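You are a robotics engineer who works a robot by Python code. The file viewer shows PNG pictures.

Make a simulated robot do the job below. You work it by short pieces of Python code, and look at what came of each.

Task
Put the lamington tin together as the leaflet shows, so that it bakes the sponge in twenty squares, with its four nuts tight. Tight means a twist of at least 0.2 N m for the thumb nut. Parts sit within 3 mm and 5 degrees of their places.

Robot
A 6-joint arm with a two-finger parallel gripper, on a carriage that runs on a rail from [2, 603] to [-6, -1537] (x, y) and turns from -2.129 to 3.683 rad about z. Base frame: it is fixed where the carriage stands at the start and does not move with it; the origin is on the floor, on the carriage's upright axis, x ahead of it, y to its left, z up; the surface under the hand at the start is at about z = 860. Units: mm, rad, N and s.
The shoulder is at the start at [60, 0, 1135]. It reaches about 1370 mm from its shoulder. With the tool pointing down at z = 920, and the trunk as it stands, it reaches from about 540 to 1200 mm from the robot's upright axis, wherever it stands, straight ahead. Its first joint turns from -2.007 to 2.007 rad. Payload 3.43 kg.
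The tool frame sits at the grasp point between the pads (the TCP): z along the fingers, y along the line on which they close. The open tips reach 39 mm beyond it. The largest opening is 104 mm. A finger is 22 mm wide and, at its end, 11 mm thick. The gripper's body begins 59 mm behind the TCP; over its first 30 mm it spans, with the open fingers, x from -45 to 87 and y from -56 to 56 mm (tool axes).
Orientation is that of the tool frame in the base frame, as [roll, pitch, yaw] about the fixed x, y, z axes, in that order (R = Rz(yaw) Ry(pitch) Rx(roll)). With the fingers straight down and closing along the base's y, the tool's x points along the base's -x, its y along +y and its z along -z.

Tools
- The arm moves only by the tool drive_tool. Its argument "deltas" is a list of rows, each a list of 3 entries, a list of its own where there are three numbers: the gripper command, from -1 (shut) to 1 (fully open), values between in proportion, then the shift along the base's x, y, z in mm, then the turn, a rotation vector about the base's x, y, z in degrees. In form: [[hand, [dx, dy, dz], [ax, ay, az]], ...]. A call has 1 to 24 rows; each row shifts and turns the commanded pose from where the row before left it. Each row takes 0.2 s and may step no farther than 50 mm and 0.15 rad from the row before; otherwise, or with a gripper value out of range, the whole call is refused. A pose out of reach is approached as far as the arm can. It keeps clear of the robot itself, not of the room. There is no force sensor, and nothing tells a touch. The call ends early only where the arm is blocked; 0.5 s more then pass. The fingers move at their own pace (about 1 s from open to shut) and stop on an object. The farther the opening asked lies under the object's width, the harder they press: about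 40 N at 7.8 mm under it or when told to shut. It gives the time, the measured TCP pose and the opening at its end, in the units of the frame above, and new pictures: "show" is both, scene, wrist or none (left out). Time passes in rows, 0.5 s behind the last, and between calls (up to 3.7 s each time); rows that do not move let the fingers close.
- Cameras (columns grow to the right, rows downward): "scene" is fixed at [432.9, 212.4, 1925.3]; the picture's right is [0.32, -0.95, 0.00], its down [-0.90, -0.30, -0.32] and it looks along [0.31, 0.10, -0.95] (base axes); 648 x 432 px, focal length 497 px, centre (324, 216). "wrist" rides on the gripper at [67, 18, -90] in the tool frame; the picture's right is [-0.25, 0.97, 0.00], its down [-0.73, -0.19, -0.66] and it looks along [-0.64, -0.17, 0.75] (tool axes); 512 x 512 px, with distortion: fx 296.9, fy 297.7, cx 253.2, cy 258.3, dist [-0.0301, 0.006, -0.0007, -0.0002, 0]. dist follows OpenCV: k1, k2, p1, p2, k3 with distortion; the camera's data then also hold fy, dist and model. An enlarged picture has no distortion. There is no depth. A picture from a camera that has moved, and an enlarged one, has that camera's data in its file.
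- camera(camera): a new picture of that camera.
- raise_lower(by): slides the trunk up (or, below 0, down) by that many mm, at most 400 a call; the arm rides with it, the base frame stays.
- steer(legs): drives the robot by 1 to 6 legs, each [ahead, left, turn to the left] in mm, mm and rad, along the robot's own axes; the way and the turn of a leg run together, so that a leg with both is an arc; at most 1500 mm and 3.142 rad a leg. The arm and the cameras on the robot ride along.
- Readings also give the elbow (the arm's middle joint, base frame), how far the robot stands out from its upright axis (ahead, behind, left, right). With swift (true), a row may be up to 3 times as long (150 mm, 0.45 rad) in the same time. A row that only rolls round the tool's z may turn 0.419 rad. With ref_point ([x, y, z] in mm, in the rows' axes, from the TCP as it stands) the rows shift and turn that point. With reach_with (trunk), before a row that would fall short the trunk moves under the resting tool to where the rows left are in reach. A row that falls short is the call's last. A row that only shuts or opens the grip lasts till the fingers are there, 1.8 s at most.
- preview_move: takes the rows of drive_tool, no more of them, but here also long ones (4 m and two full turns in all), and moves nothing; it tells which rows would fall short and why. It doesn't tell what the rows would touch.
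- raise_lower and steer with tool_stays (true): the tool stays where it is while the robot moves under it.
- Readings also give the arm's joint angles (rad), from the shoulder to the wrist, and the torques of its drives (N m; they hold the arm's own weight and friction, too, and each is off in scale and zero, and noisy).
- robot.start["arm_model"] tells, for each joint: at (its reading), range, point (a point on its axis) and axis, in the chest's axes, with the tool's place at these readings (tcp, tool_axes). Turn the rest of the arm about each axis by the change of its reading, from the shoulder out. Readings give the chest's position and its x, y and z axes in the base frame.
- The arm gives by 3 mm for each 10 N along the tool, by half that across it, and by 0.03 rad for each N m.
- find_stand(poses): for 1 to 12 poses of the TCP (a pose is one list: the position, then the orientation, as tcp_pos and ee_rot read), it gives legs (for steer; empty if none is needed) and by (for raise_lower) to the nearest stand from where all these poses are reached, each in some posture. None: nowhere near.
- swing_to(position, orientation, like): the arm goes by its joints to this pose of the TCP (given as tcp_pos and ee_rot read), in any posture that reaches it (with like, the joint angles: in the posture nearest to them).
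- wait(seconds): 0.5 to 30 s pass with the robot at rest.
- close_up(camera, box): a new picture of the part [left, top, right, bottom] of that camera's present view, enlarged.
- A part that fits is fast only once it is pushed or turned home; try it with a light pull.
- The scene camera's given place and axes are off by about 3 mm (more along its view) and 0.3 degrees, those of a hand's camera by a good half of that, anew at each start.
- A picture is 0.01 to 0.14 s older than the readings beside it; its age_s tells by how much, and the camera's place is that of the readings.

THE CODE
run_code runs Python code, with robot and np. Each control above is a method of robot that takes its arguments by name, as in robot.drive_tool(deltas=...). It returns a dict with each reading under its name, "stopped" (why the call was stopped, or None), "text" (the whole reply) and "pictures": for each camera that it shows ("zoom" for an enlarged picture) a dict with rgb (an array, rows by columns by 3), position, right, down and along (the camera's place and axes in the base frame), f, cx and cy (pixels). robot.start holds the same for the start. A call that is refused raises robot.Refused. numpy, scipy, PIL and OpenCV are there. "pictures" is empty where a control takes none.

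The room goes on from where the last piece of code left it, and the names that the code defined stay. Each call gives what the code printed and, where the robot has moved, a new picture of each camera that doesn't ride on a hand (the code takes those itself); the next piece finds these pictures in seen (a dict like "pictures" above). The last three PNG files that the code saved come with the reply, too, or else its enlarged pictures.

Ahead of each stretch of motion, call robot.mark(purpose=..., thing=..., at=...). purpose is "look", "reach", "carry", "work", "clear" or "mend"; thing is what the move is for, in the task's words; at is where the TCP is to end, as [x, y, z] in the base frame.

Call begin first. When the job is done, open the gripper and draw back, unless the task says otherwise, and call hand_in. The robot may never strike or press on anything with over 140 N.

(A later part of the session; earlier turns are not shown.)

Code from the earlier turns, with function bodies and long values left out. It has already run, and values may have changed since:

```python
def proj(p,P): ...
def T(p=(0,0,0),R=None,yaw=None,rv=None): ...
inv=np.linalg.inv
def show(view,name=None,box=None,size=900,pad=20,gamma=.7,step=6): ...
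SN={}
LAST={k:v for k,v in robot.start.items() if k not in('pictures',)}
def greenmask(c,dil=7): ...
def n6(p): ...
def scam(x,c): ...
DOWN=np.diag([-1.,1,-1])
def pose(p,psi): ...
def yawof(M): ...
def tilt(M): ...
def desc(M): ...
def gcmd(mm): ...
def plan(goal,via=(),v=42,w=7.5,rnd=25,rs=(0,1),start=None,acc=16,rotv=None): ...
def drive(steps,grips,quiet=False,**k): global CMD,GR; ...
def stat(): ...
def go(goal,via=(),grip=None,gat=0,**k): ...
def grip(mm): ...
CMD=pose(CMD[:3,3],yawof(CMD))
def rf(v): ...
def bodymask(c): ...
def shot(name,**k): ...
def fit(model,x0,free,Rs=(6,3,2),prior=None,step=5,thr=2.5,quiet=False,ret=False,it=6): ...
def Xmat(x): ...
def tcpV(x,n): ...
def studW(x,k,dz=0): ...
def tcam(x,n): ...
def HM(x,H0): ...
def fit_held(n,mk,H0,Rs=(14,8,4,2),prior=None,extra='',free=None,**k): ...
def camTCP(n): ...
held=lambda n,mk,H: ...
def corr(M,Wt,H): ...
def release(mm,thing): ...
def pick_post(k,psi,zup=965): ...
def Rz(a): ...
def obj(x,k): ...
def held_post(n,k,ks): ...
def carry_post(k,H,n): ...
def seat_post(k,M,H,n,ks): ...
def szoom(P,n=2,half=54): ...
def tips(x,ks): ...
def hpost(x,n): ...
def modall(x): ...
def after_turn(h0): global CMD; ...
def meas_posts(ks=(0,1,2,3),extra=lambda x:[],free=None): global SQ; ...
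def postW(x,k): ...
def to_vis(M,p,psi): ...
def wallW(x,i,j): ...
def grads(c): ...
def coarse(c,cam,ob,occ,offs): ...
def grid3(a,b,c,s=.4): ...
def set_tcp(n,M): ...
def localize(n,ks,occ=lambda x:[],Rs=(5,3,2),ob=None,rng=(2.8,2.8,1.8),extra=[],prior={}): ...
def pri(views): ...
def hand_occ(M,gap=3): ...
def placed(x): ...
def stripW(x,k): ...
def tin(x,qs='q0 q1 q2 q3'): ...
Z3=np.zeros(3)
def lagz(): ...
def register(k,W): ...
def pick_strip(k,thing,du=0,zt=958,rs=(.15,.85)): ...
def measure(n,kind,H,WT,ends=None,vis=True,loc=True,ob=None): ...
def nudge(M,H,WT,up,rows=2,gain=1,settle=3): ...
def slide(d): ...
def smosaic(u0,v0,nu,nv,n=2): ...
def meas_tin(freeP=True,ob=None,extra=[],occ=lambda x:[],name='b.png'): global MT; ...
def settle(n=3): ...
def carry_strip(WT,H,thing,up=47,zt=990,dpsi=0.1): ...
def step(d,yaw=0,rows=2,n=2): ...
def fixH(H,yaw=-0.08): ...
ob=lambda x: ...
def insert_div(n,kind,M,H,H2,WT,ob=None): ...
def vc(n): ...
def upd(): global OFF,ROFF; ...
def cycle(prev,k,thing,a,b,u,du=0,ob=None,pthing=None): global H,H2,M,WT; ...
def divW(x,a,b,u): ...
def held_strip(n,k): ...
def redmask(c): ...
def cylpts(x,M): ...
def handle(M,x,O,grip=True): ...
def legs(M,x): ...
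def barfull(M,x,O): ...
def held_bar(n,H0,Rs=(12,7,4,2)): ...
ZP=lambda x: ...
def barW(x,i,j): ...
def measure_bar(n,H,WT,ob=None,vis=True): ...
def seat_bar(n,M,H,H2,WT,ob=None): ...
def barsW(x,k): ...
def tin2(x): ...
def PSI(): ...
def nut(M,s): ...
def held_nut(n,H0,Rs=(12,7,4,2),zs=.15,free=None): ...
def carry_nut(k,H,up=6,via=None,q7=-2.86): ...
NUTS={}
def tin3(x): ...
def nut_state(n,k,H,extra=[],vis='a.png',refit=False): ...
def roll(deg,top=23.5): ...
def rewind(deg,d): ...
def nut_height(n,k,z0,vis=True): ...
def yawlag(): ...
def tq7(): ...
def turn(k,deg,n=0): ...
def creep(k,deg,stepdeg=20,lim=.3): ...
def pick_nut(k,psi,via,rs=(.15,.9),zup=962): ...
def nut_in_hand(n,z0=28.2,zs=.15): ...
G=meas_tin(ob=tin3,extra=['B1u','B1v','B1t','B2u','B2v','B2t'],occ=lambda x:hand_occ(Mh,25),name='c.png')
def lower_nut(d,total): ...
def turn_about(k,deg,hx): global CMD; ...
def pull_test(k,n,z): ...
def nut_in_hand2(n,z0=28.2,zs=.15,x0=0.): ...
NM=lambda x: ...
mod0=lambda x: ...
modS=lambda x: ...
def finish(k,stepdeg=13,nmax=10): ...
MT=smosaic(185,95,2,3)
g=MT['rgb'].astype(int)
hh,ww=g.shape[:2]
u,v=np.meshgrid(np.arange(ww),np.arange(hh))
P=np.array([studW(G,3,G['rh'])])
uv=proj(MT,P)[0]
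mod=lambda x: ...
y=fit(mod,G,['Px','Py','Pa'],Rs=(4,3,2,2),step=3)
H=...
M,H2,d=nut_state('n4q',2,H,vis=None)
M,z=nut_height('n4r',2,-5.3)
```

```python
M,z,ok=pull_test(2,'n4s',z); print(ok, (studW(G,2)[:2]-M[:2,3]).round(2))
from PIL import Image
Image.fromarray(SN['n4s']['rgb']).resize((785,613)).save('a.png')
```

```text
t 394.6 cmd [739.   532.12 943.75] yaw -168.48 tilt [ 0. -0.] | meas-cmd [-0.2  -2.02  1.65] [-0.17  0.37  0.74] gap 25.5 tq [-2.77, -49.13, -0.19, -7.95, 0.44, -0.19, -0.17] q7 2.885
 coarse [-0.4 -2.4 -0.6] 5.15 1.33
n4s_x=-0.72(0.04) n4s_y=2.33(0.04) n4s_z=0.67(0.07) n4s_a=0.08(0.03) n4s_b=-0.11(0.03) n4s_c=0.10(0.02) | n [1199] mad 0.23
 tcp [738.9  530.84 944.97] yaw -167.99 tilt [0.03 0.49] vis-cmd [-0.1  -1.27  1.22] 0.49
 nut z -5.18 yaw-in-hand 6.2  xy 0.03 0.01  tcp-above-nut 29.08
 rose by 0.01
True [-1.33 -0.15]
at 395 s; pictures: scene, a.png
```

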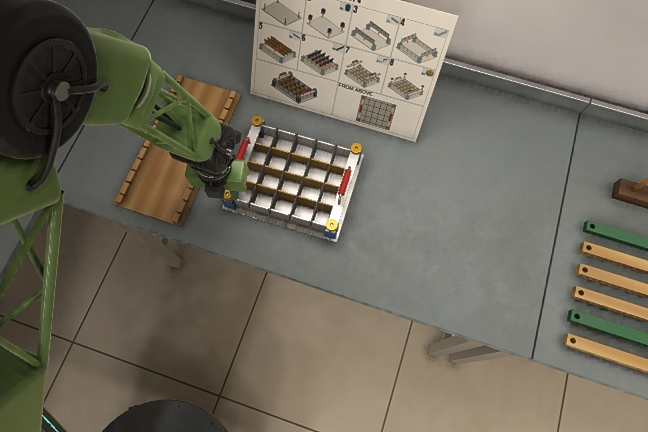

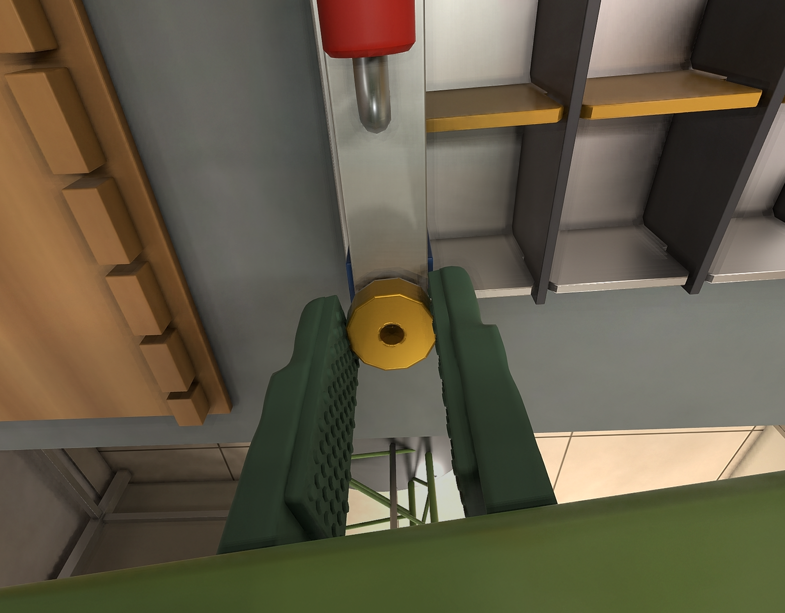

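```python
from scipy.ndimage import map_coordinates
def ring(n,z0=28.3):
    best=None
    for a in (0,7,15,22):
        x=dict(G); x.update({q:0. for q in n6('H')}); H0=T([-.3,0,z0],Rz(a)@DOWN)
        mod=lambda x:[(tcam(x,n),[nut(HM(x,H0),x)],[])]
        x,o,sd=fit(mod,x,n6('H'),Rs=(10,8,5,3,2,2),prior={'Ha':.3,'Hb':.3,'Hz':.3,'Hy':.2},step=3,quiet=True,ret=True); sc=o[0][4].sum()
        if best is None or sc>best[0]: best=(sc,HM(x,H0))
    Hh=best[1]; C=(Hh@[0,0,G['nh'],1])[:3]; cam=tcam(G,n)
    gx,gy=np.meshgrid(np.linspace(-13,13,390),np.linspace(-13,13,390))
    P=np.c_[C[0]-gy.ravel(),C[1]+gx.ravel(),np.full(gx.size,C[2])]; uv=proj(cam,P)
    im=np.stack([map_coordinates(SN[n]['rgb'][...,c].astype(float),[uv[:,1],uv[:,0]],order=3).reshape(390,390) for c in range(3)],-1)
    return im.clip(0,255).astype(np.uint8)
ims=[ring(n) for n in ['n2g','n1v','n2t','n4g','n4r','n4s']]
Image.fromarray(np.vstack([np.hstack(ims[:3]),np.hstack(ims[3:])])).save('a.png')
for n,im in zip(['n2g','n1v','n2t','n4g','n4r','n4s'],ims):
    th=np.radians(np.arange(0,360,1.)); out=[]
    for r in (3.6,3.9,4.2):
        p=map_coordinates(im.astype(float).sum(-1),[194.5-r*15*np.sin(th),194.5+r*15*np.cos(th)],order=1); f=(p*np.exp(-8j*th)).mean(); out.append((round(abs(f),1),round(-np.degrees(np.angle(f))/8%45,1)))
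    print(n,out)
```

```text
n2g [(np.float64(8.4), np.float64(25.9)), (np.float64(10.0), np.float64(20.5)), (np.float64(1.4), np.float64(9.2))]
n1v [(np.float64(18.8), np.float64(38.3)), (np.float64(29.0), np.float64(43.9)), (np.float64(12.2), np.float64(41.2))]
n2t [(np.float64(25.6), np.float64(42.2)), (np.float64(35.9), np.float64(43.1)), (np.float64(3.7), np.float64(43.8))]
n4g [(np.float64(29.6), np.float64(25.2)), (np.float64(6.6), np.float64(15.1)), (np.float64(5.2), np.float64(12.0))]
n4r [(np.float64(11.8), np.float64(23.2)), (np.float64(11.6), np.float64(2.7)), (np.float64(6.3), np.float64(20.2))]
n4s [(np.float64(9.1), np.float64(23.2)), (np.float64(10.3), np.float64(3.2)), (np.float64(4.9), np.float64(20.4))]
at 395 s; pictures: a.png
```

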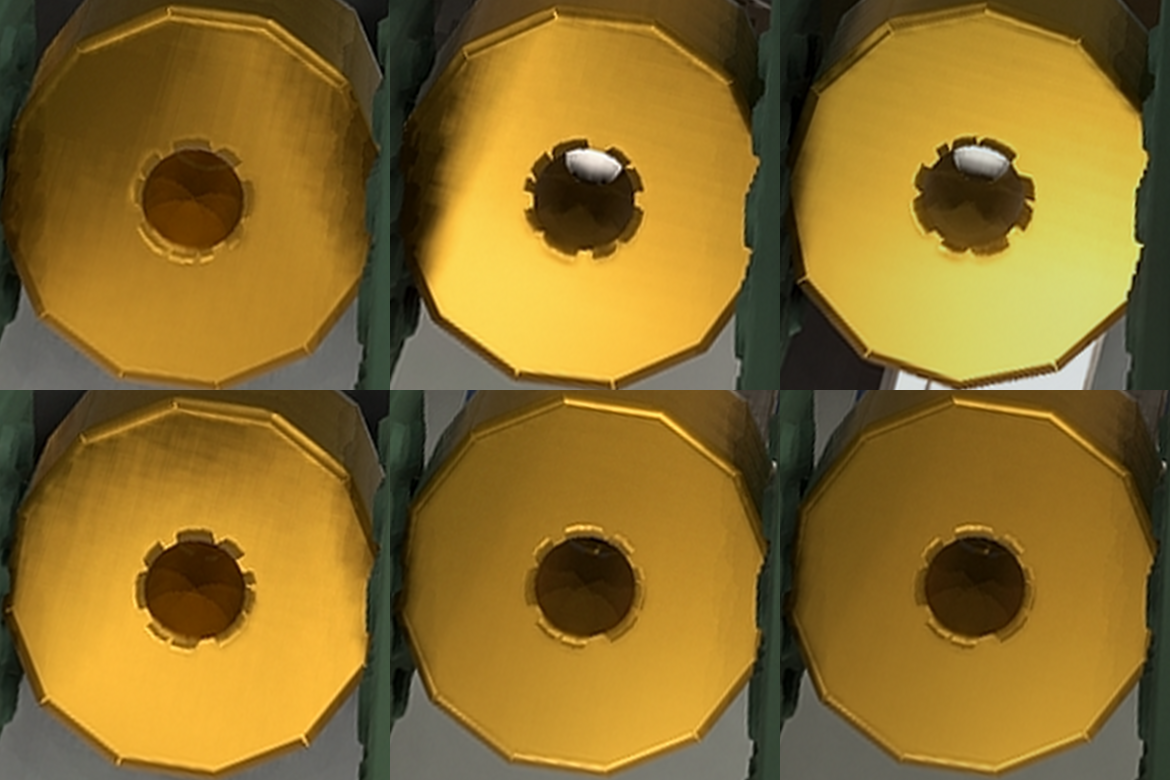

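```python
ok=rewind(330,[-1.2,-0.15,-2.8]); print(LAST['finger_gap'])
if ok: turn(2,330,1)
shot('n4t'); M,z=nut_height('n4t',2,-6.1); print((studW(G,2)[:2]-M[:2,3]).round(2))
```

```text
t 400.1 cmd [737.8  531.97 940.95] yaw 161.52 tilt [ 0. -0.] | meas-cmd [-0.8  -0.47  2.95] [-0.09  0.21  0.66] gap 25.6 tq [-3.32, -46.91, 0.64, -7.84, 0.6, 0.28, -0.21] q7 -2.876
25.6
  t 404.5 turned 658 tq7 -0.15 lag 0.80 gap 25.6 q7 2.89
 coarse [-1.6 -2.4 -0. ] 5.19 1.3
n4t_x=-1.75(0.04) n4t_y=2.08(0.04) n4t_z=-0.56(0.07) n4t_a=0.14(0.04) n4t_b=-0.14(0.04) n4t_c=0.08(0.02) | n [1188] mad 0.35
 tcp [738.18 530.81 942.71] yaw -167.79 tilt [-0.14  0.38] vis-cmd [ 0.38 -1.16  1.77] 0.69
 nut z -6.15 yaw-in-hand 5.8  xy 0.02 0.05  tcp-above-nut 27.79
[-0.61 -0.11]
at 404 s; pictures: scene, b.png
```

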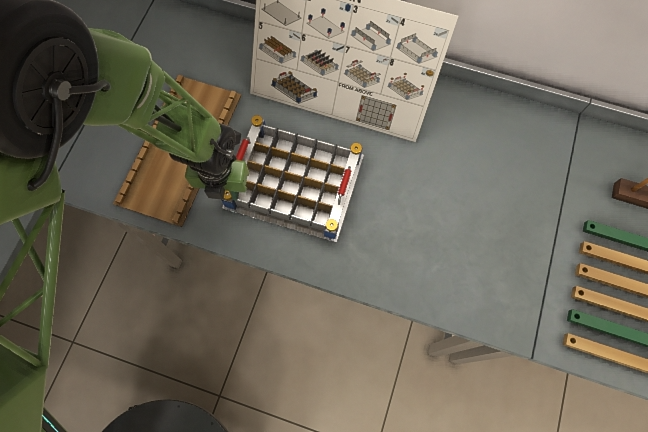

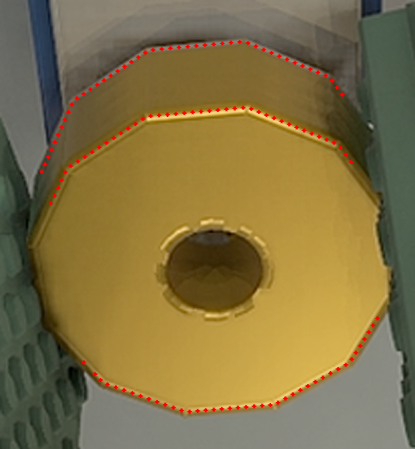

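```python
ok=rewind(330,[-0.3,0,-0.7]); g1=LAST['finger_gap']
if ok: ok=turn(2,330,0)
if ok:
    dg=315 if LAST['finger_gap']<24.7 else 330
    ok=rewind(dg,[0,0,-0.85])
    if ok: turn(2,dg,1)
shot('n4u'); M,z=nut_height('n4u',2,-7.9); print((studW(G,2)[:2]-M[:2,3]).round(2))
```

```text
t 410.1 cmd [737.5  531.97 940.25] yaw 161.52 tilt [ 0. -0.] | meas-cmd [ 0.7  -1.67  2.45] [ 0.2  -0.06  0.72] gap 24.1 tq [-2.69, -46.86, 0.12, -5.63, 0.35, 0.28, -0.25] q7 -2.892
  t 414.4 turned 988 tq7 -0.15 lag 0.57 gap 24.1 q7 2.864
t 420.1 cmd [737.5  531.97 939.4 ] yaw 146.52 tilt [ 0. -0.] | meas-cmd [-0.3  -0.47  2.7 ] [-0.05  0.3   0.71] gap 24.0 tq [-0.95, -47.04, 0.72, -6.85, 0.21, 0.09, -0.27] q7 -2.621
  t 424.8 turned 1303 tq7 -0.17 lag 0.86 gap 24.0 q7 2.88
 coarse [-0.4 -1.6 -0.6] 4.99 1.56
n4u_x=-0.30(0.04) n4u_y=1.25(0.05) n4u_z=-0.04(0.08) n4u_a=0.06(0.05) n4u_b=-0.02(0.04) n4u_c=0.16(0.02) | n [1018] mad 0.26
 tcp [737.84 530.69 941.2 ] yaw -167.72 tilt [-0.03  0.42] vis-cmd [ 0.34 -1.28  1.8 ] 0.76
 nut z -7.97 yaw-in-hand 18.4  xy 0.02 0.05  tcp-above-nut 28.10
[-0.27  0.01]
at 425 s; pictures: scene, b.png
```

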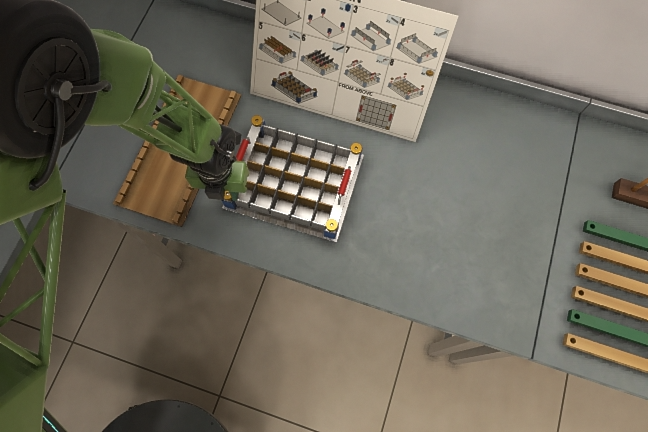

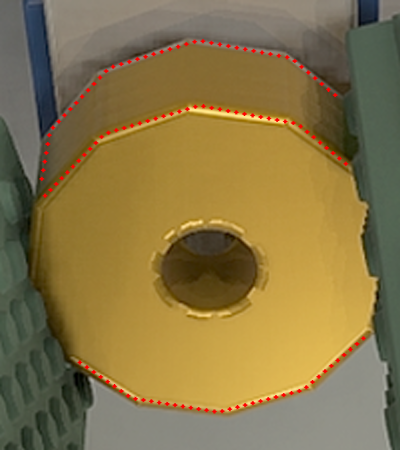

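```python
def finish(k,base,stepdeg=13,nmax=10):
    for i in range(nmax):
        if LAST['joint angles'][6]>2.89-np.radians(stepdeg): return 'range'
        if not turn(k,stepdeg): return 'stopped'
        l=yawlag()-base
        if (tq7()>.15 and l>.45) or l>.9 or tq7()>.35 or LAST['finger_gap']>24.9: return 'resist'
    return 'free'
ok=rewind(225,[0,0,-0.55])
if ok and LAST['finger_gap']<24.6:
    turn(2,128)
    if tq7()<.2 and yawlag()<1.2: print(finish(2,.68))
stat()
```

```text
t 429.7 cmd [737.5  531.97 938.85] yaw 56.52 tilt [ 0. -0.] | meas-cmd [-0.9  -1.07  2.35] [ 0.16 -0.28  0.7 ] gap 24.2 tq [-2.3, -47.6, 1.14, -3.83, 0.18, 1.11, -0.14] q7 -1.054
  t 432.1 turned 1431 tq7 -0.22 lag 0.57 gap 24.2 q7 1.215
  t 432.7 turned 1444 tq7 -0.16 lag 0.97 gap 24.2 q7 1.433
  t 433.2 turned 1457 tq7 0.35 lag 1.08 gap 24.2 q7 1.653
  t 434.2 turned 1470 tq7 0.20 lag 1.18 gap 24.2 q7 1.862
resist
t 434.2 cmd [737.5  531.97 938.85] yaw -110.48 tilt [ 0. -0.] | meas-cmd [-0.3  -1.07  2.45] [-0.12  0.02  1.18] gap 24.2 tq [-0.9, -50.58, 0.3, -6.5, 0.39, 0.11, 0.2] q7 1.862
at 434 s; pictures: scene
```

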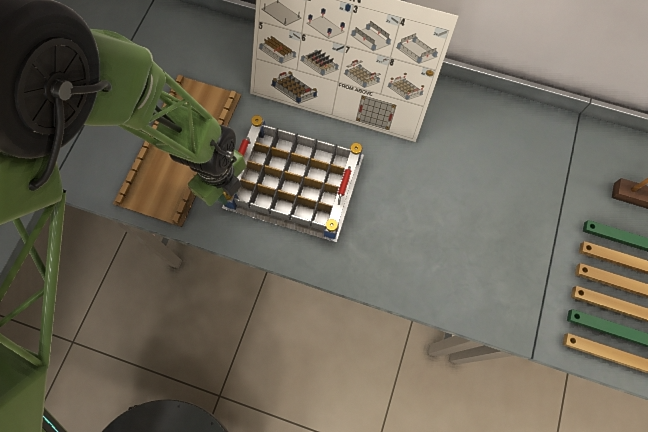

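```python
turn(2,8,1); stat()
shot('n4v'); M,z=nut_height('n4v',2,-8.45)
```

```text
t 434.7 turned 1478 tq7 0.60 lag 1.68 gap 24.5 q7 1.995
t 434.7 cmd [737.5  531.97 938.85] yaw -118.48 tilt [ 0. -0.] | meas-cmd [-0.2  -0.97  2.45] [-0.12  0.02  1.68] gap 24.5 tq [-1.37, -49.76, 0.34, -7.93, 0.71, -0.16, 0.6] q7 1.995
 coarse [ 0.8 -1.6 -0. ] 5.17 1.71
n4v_x=-1.02(0.04) n4v_y=1.21(0.04) n4v_z=-0.35(0.07) n4v_a=0.06(0.03) n4v_b=-0.05(0.03) n4v_c=-0.04(0.02) | n [1802] mad 0.33
 tcp [737.84 530.87 941.31] yaw -116.77 tilt [-0.17  0.24] vis-cmd [ 0.35 -1.1   2.47] 1.72
 nut z -7.75 yaw-in-hand 10.2  xy 0.01 0.03  tcp-above-nut 28.00
at 435 s; pictures: scene, b.png
```

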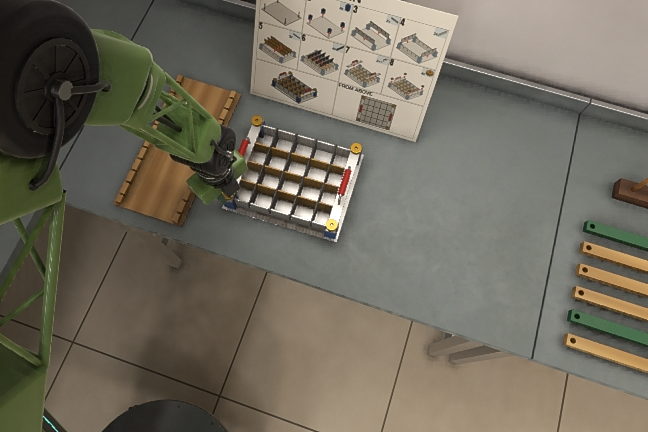

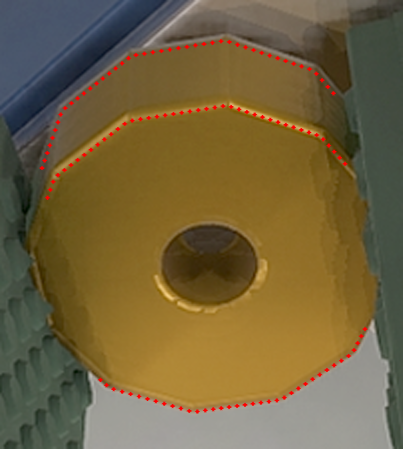

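```python
NUTS[2]=(G['rh']-8.4,yawof(M)+10.2)
release(34,'thumb nut')
goal=pose([660,552,1070],PSI())
robot.mark(purpose='clear',thing='lamington tin',at=[660.,552.,1070.])
st=plan(goal,via=[[*CMD[:2,3],1000]],rnd=15,rotv=[0,0,0]); zz=CMD[2,3]+np.cumsum([s[0][2] for s in st]); print(zz.round(0))
gr=[gcmd(34) if (i==0 or zz[i-1]<1000) else 1.0 for i in range(len(st))]
drive(st+[(Z3,Z3)],gr+[1.0])
y=meas_tin(ob=tin3)
print({k:(round(G[k],2),round(y[k],2)) for k in ['Px','Py','Pa']})
Image.fromarray(MT['rgb']).save('a.png')
```

```text
[ 948.  970. 1003. 1027. 1049. 1064. 1070.]
t 437.7 cmd [ 660.  552. 1070.] yaw -118.48 tilt [ 0. -0.] | meas-cmd [-0.5  0.4  3.3] [-0.27  0.11  0.48] gap 103.9 tq [-2.69, -37.98, 1.91, -9.1, 0.47, 0.49, -0.08] q7 2.047
Px=833.65(0.04) Py=415.04(0.03) Pa=1.31(0.02) q0x=0.17(0.23) q0y=-0.05(0.16) q0a=0.38(0.62) q1x=-0.05(0.29) q1y=0.12(0.11) q1a=0.39(0.48) q2x=-0.02(0.13) q2y=-0.13(0.15) q2a=-0.33(0.54) q3x=0.16(0.16) q3y=-0.02(0.11) q3a=0.61(0.46) L1u=-0.22(0.13) L1v=0.05(0.06) L1t=-0.03(0.04) L2u=-0.02(0.12) L2v=-0.08(0.06) L2t=-0.07(0.04) S1u=0.09(1.00) S1v=0.54(0.16) S1t=0.02(0.17) S2u=-0.17(1.00) S2v=-0.22(1.00) S2t=-0.03(1.00) G1u=0.36(0.14) G1v=0.53(0.06) G1t=-0.01(0.04) G2u=-0.49(0.13) G2v=-0.14(0.06) G2t=-0.03(0.04) G3u=-0.80(0.14) G3v=0.16(0.06) G3t=0.08(0.04) K1u=-0.04(0.22) K1v=0.13(0.05) K1t=-0.24(0.04) K2u=-0.18(0.26) K2v=-0.13(0.05) K2t=-0.03(0.04) K3u=0.30(0.29) K3v=-0.28(0.05) K3t=-0.17(0.05) K4u=0.34(0.32) K4v=-0.14(0.05) K4t=-0.10(0.05) | n [6195] mad 0.18
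   L1 [-94.18  -0.54  42.06] 90.13
   L2 [93.44 -0.25 42.06] 89.92
   S1 [ -0.09 117.34  42.06] -0.11
   S2 [  -0.49 -117.72   42.06] 0.05
   G1 [-47.28  -0.47  42.06] 89.98
   G2 [-0.43 -0.37 42.06] 89.97
   G3 [46.67 -0.61 42.06] 89.96
   K1 [-0.61 70.16 42.06] -0.15
   K2 [-0.35 22.87 42.06] 0.05
   K3 [ -0.44 -23.7   42.06] -0.1
   K4 [ -0.24 -71.27  42.06] 0.12
{'Px': (np.float64(833.9), np.float64(833.65)), 'Py': (np.float64(415.18), np.float64(415.04)), 'Pa': (np.float64(1.22), np.float64(1.31))}
at 438 s; pictures: scene, b.png, a.png
```

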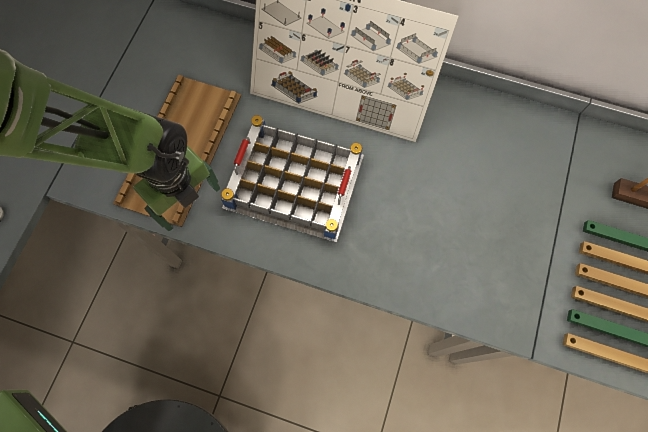

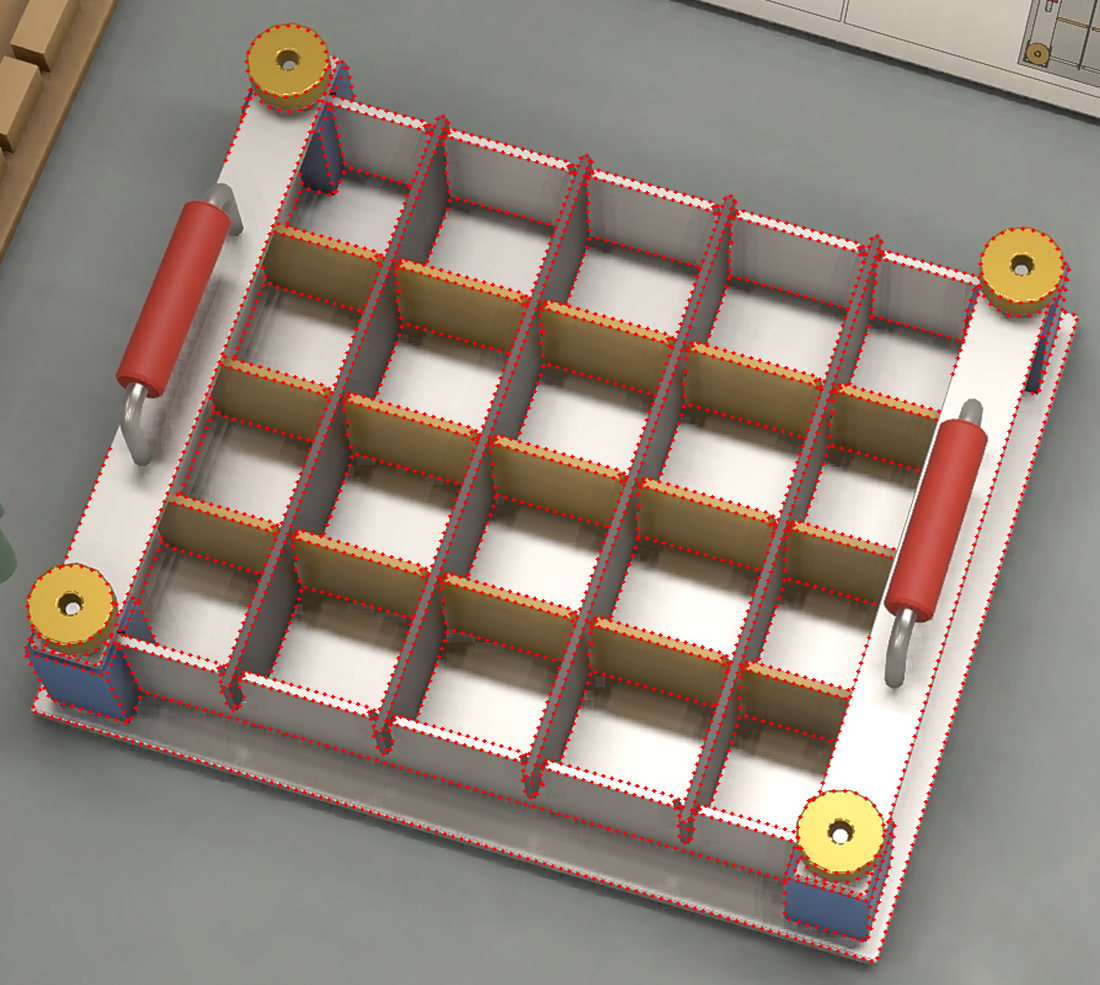

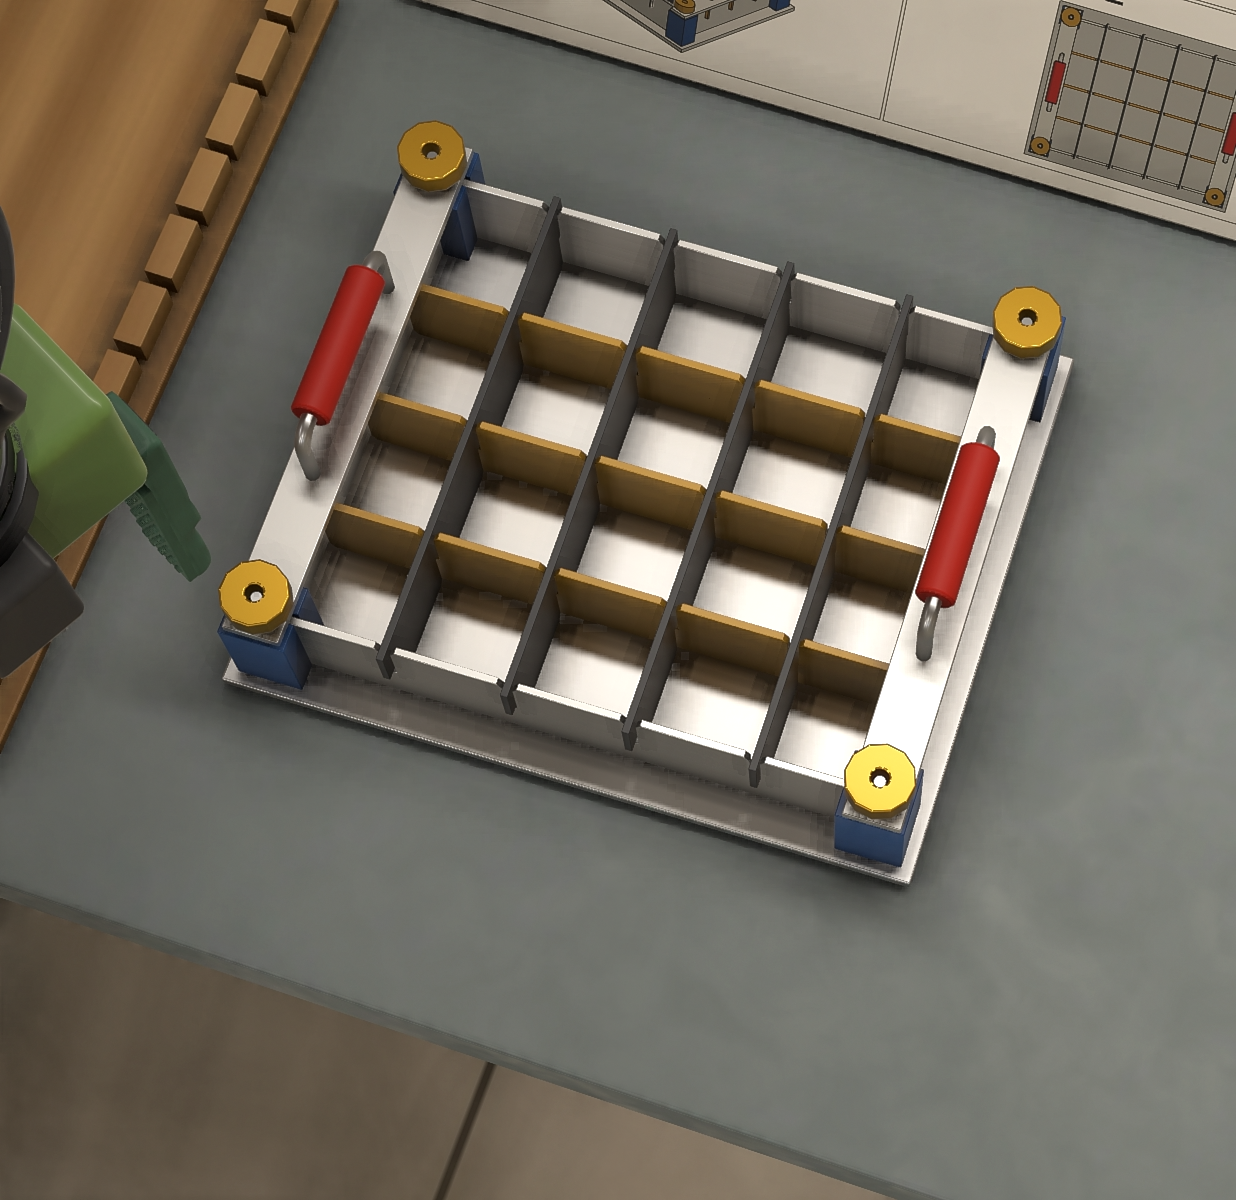

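```python
rows=[]
for t in (0,72):
    rows.append(np.hstack([robot.close_up(camera='scene',box=[l,t,l+108,t+72])['pictures']['zoom']['rgb'] for l in (246,354)]))
Image.fromarray(np.vstack(rows)).save('a.png')
now=robot.camera(camera='scene')['pictures']['scene']['rgb']; st0=robot.start['pictures']['scene']['rgb']
Image.fromarray(np.vstack([st0,now])).resize((972,1296),Image.BICUBIC).save('b.png')
```

```text
at 438 s; pictures: a.png, b.png
```

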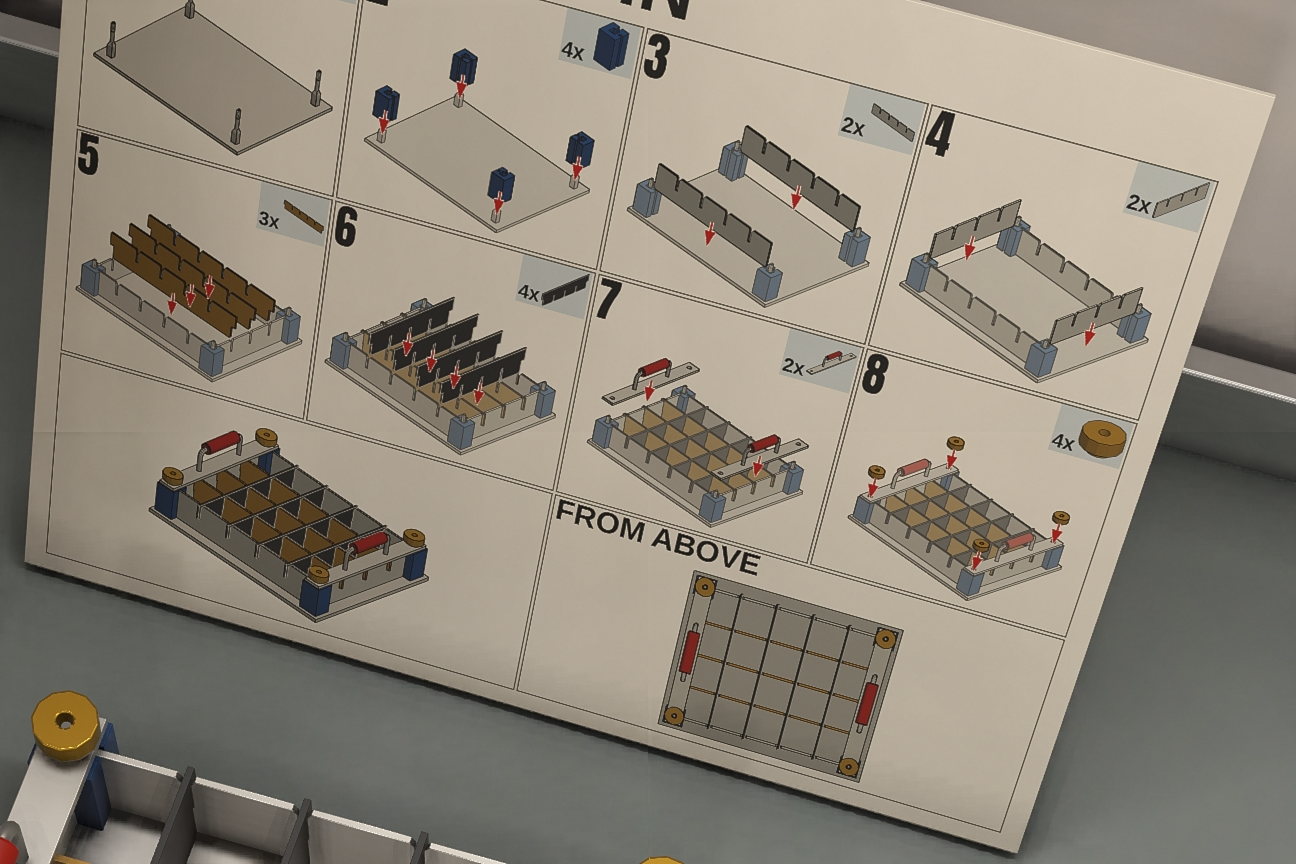

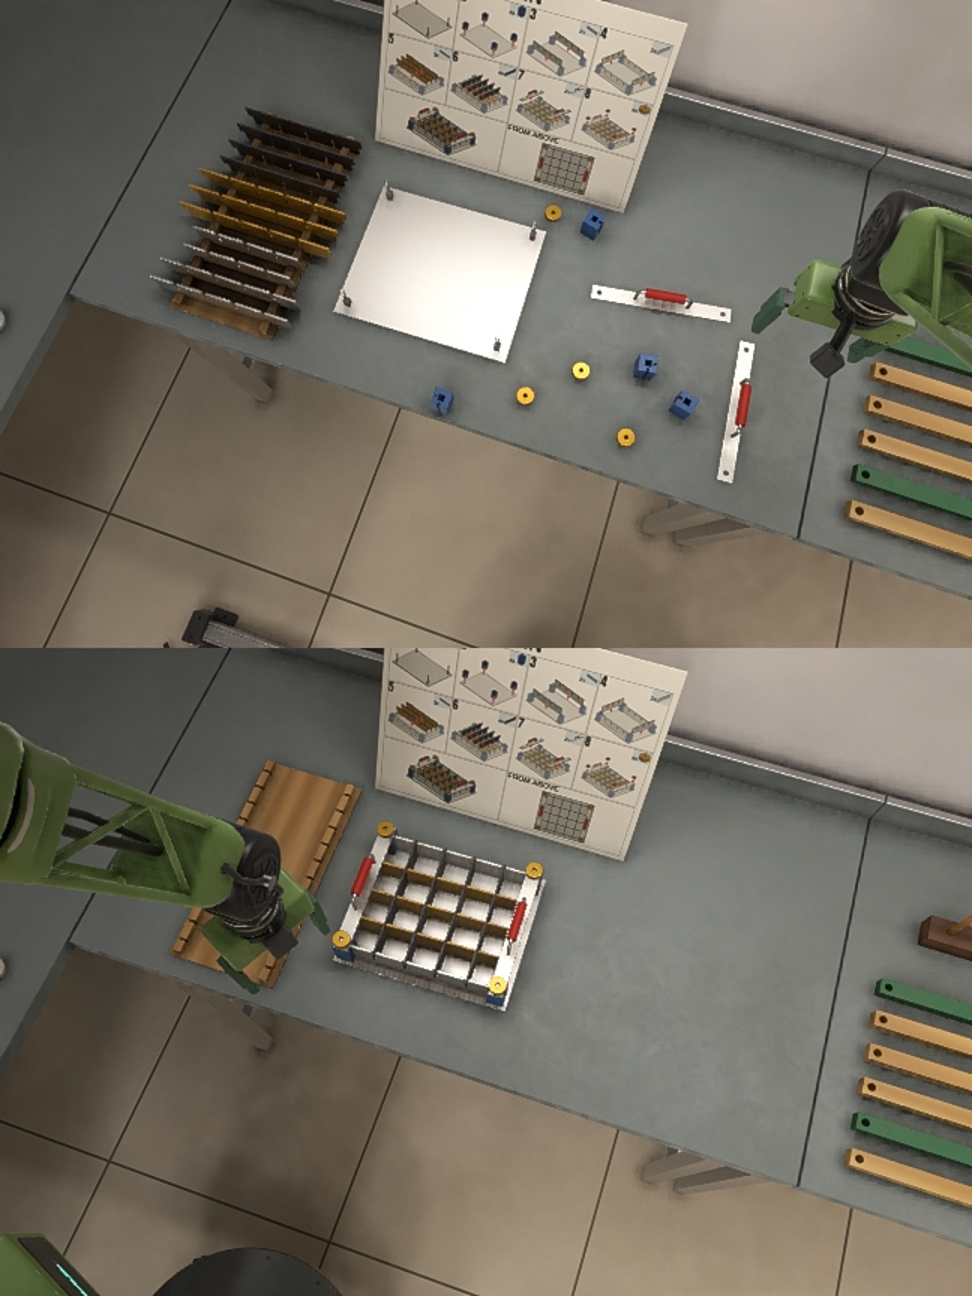

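Request:
hand_in()

```text
Handed in.
```

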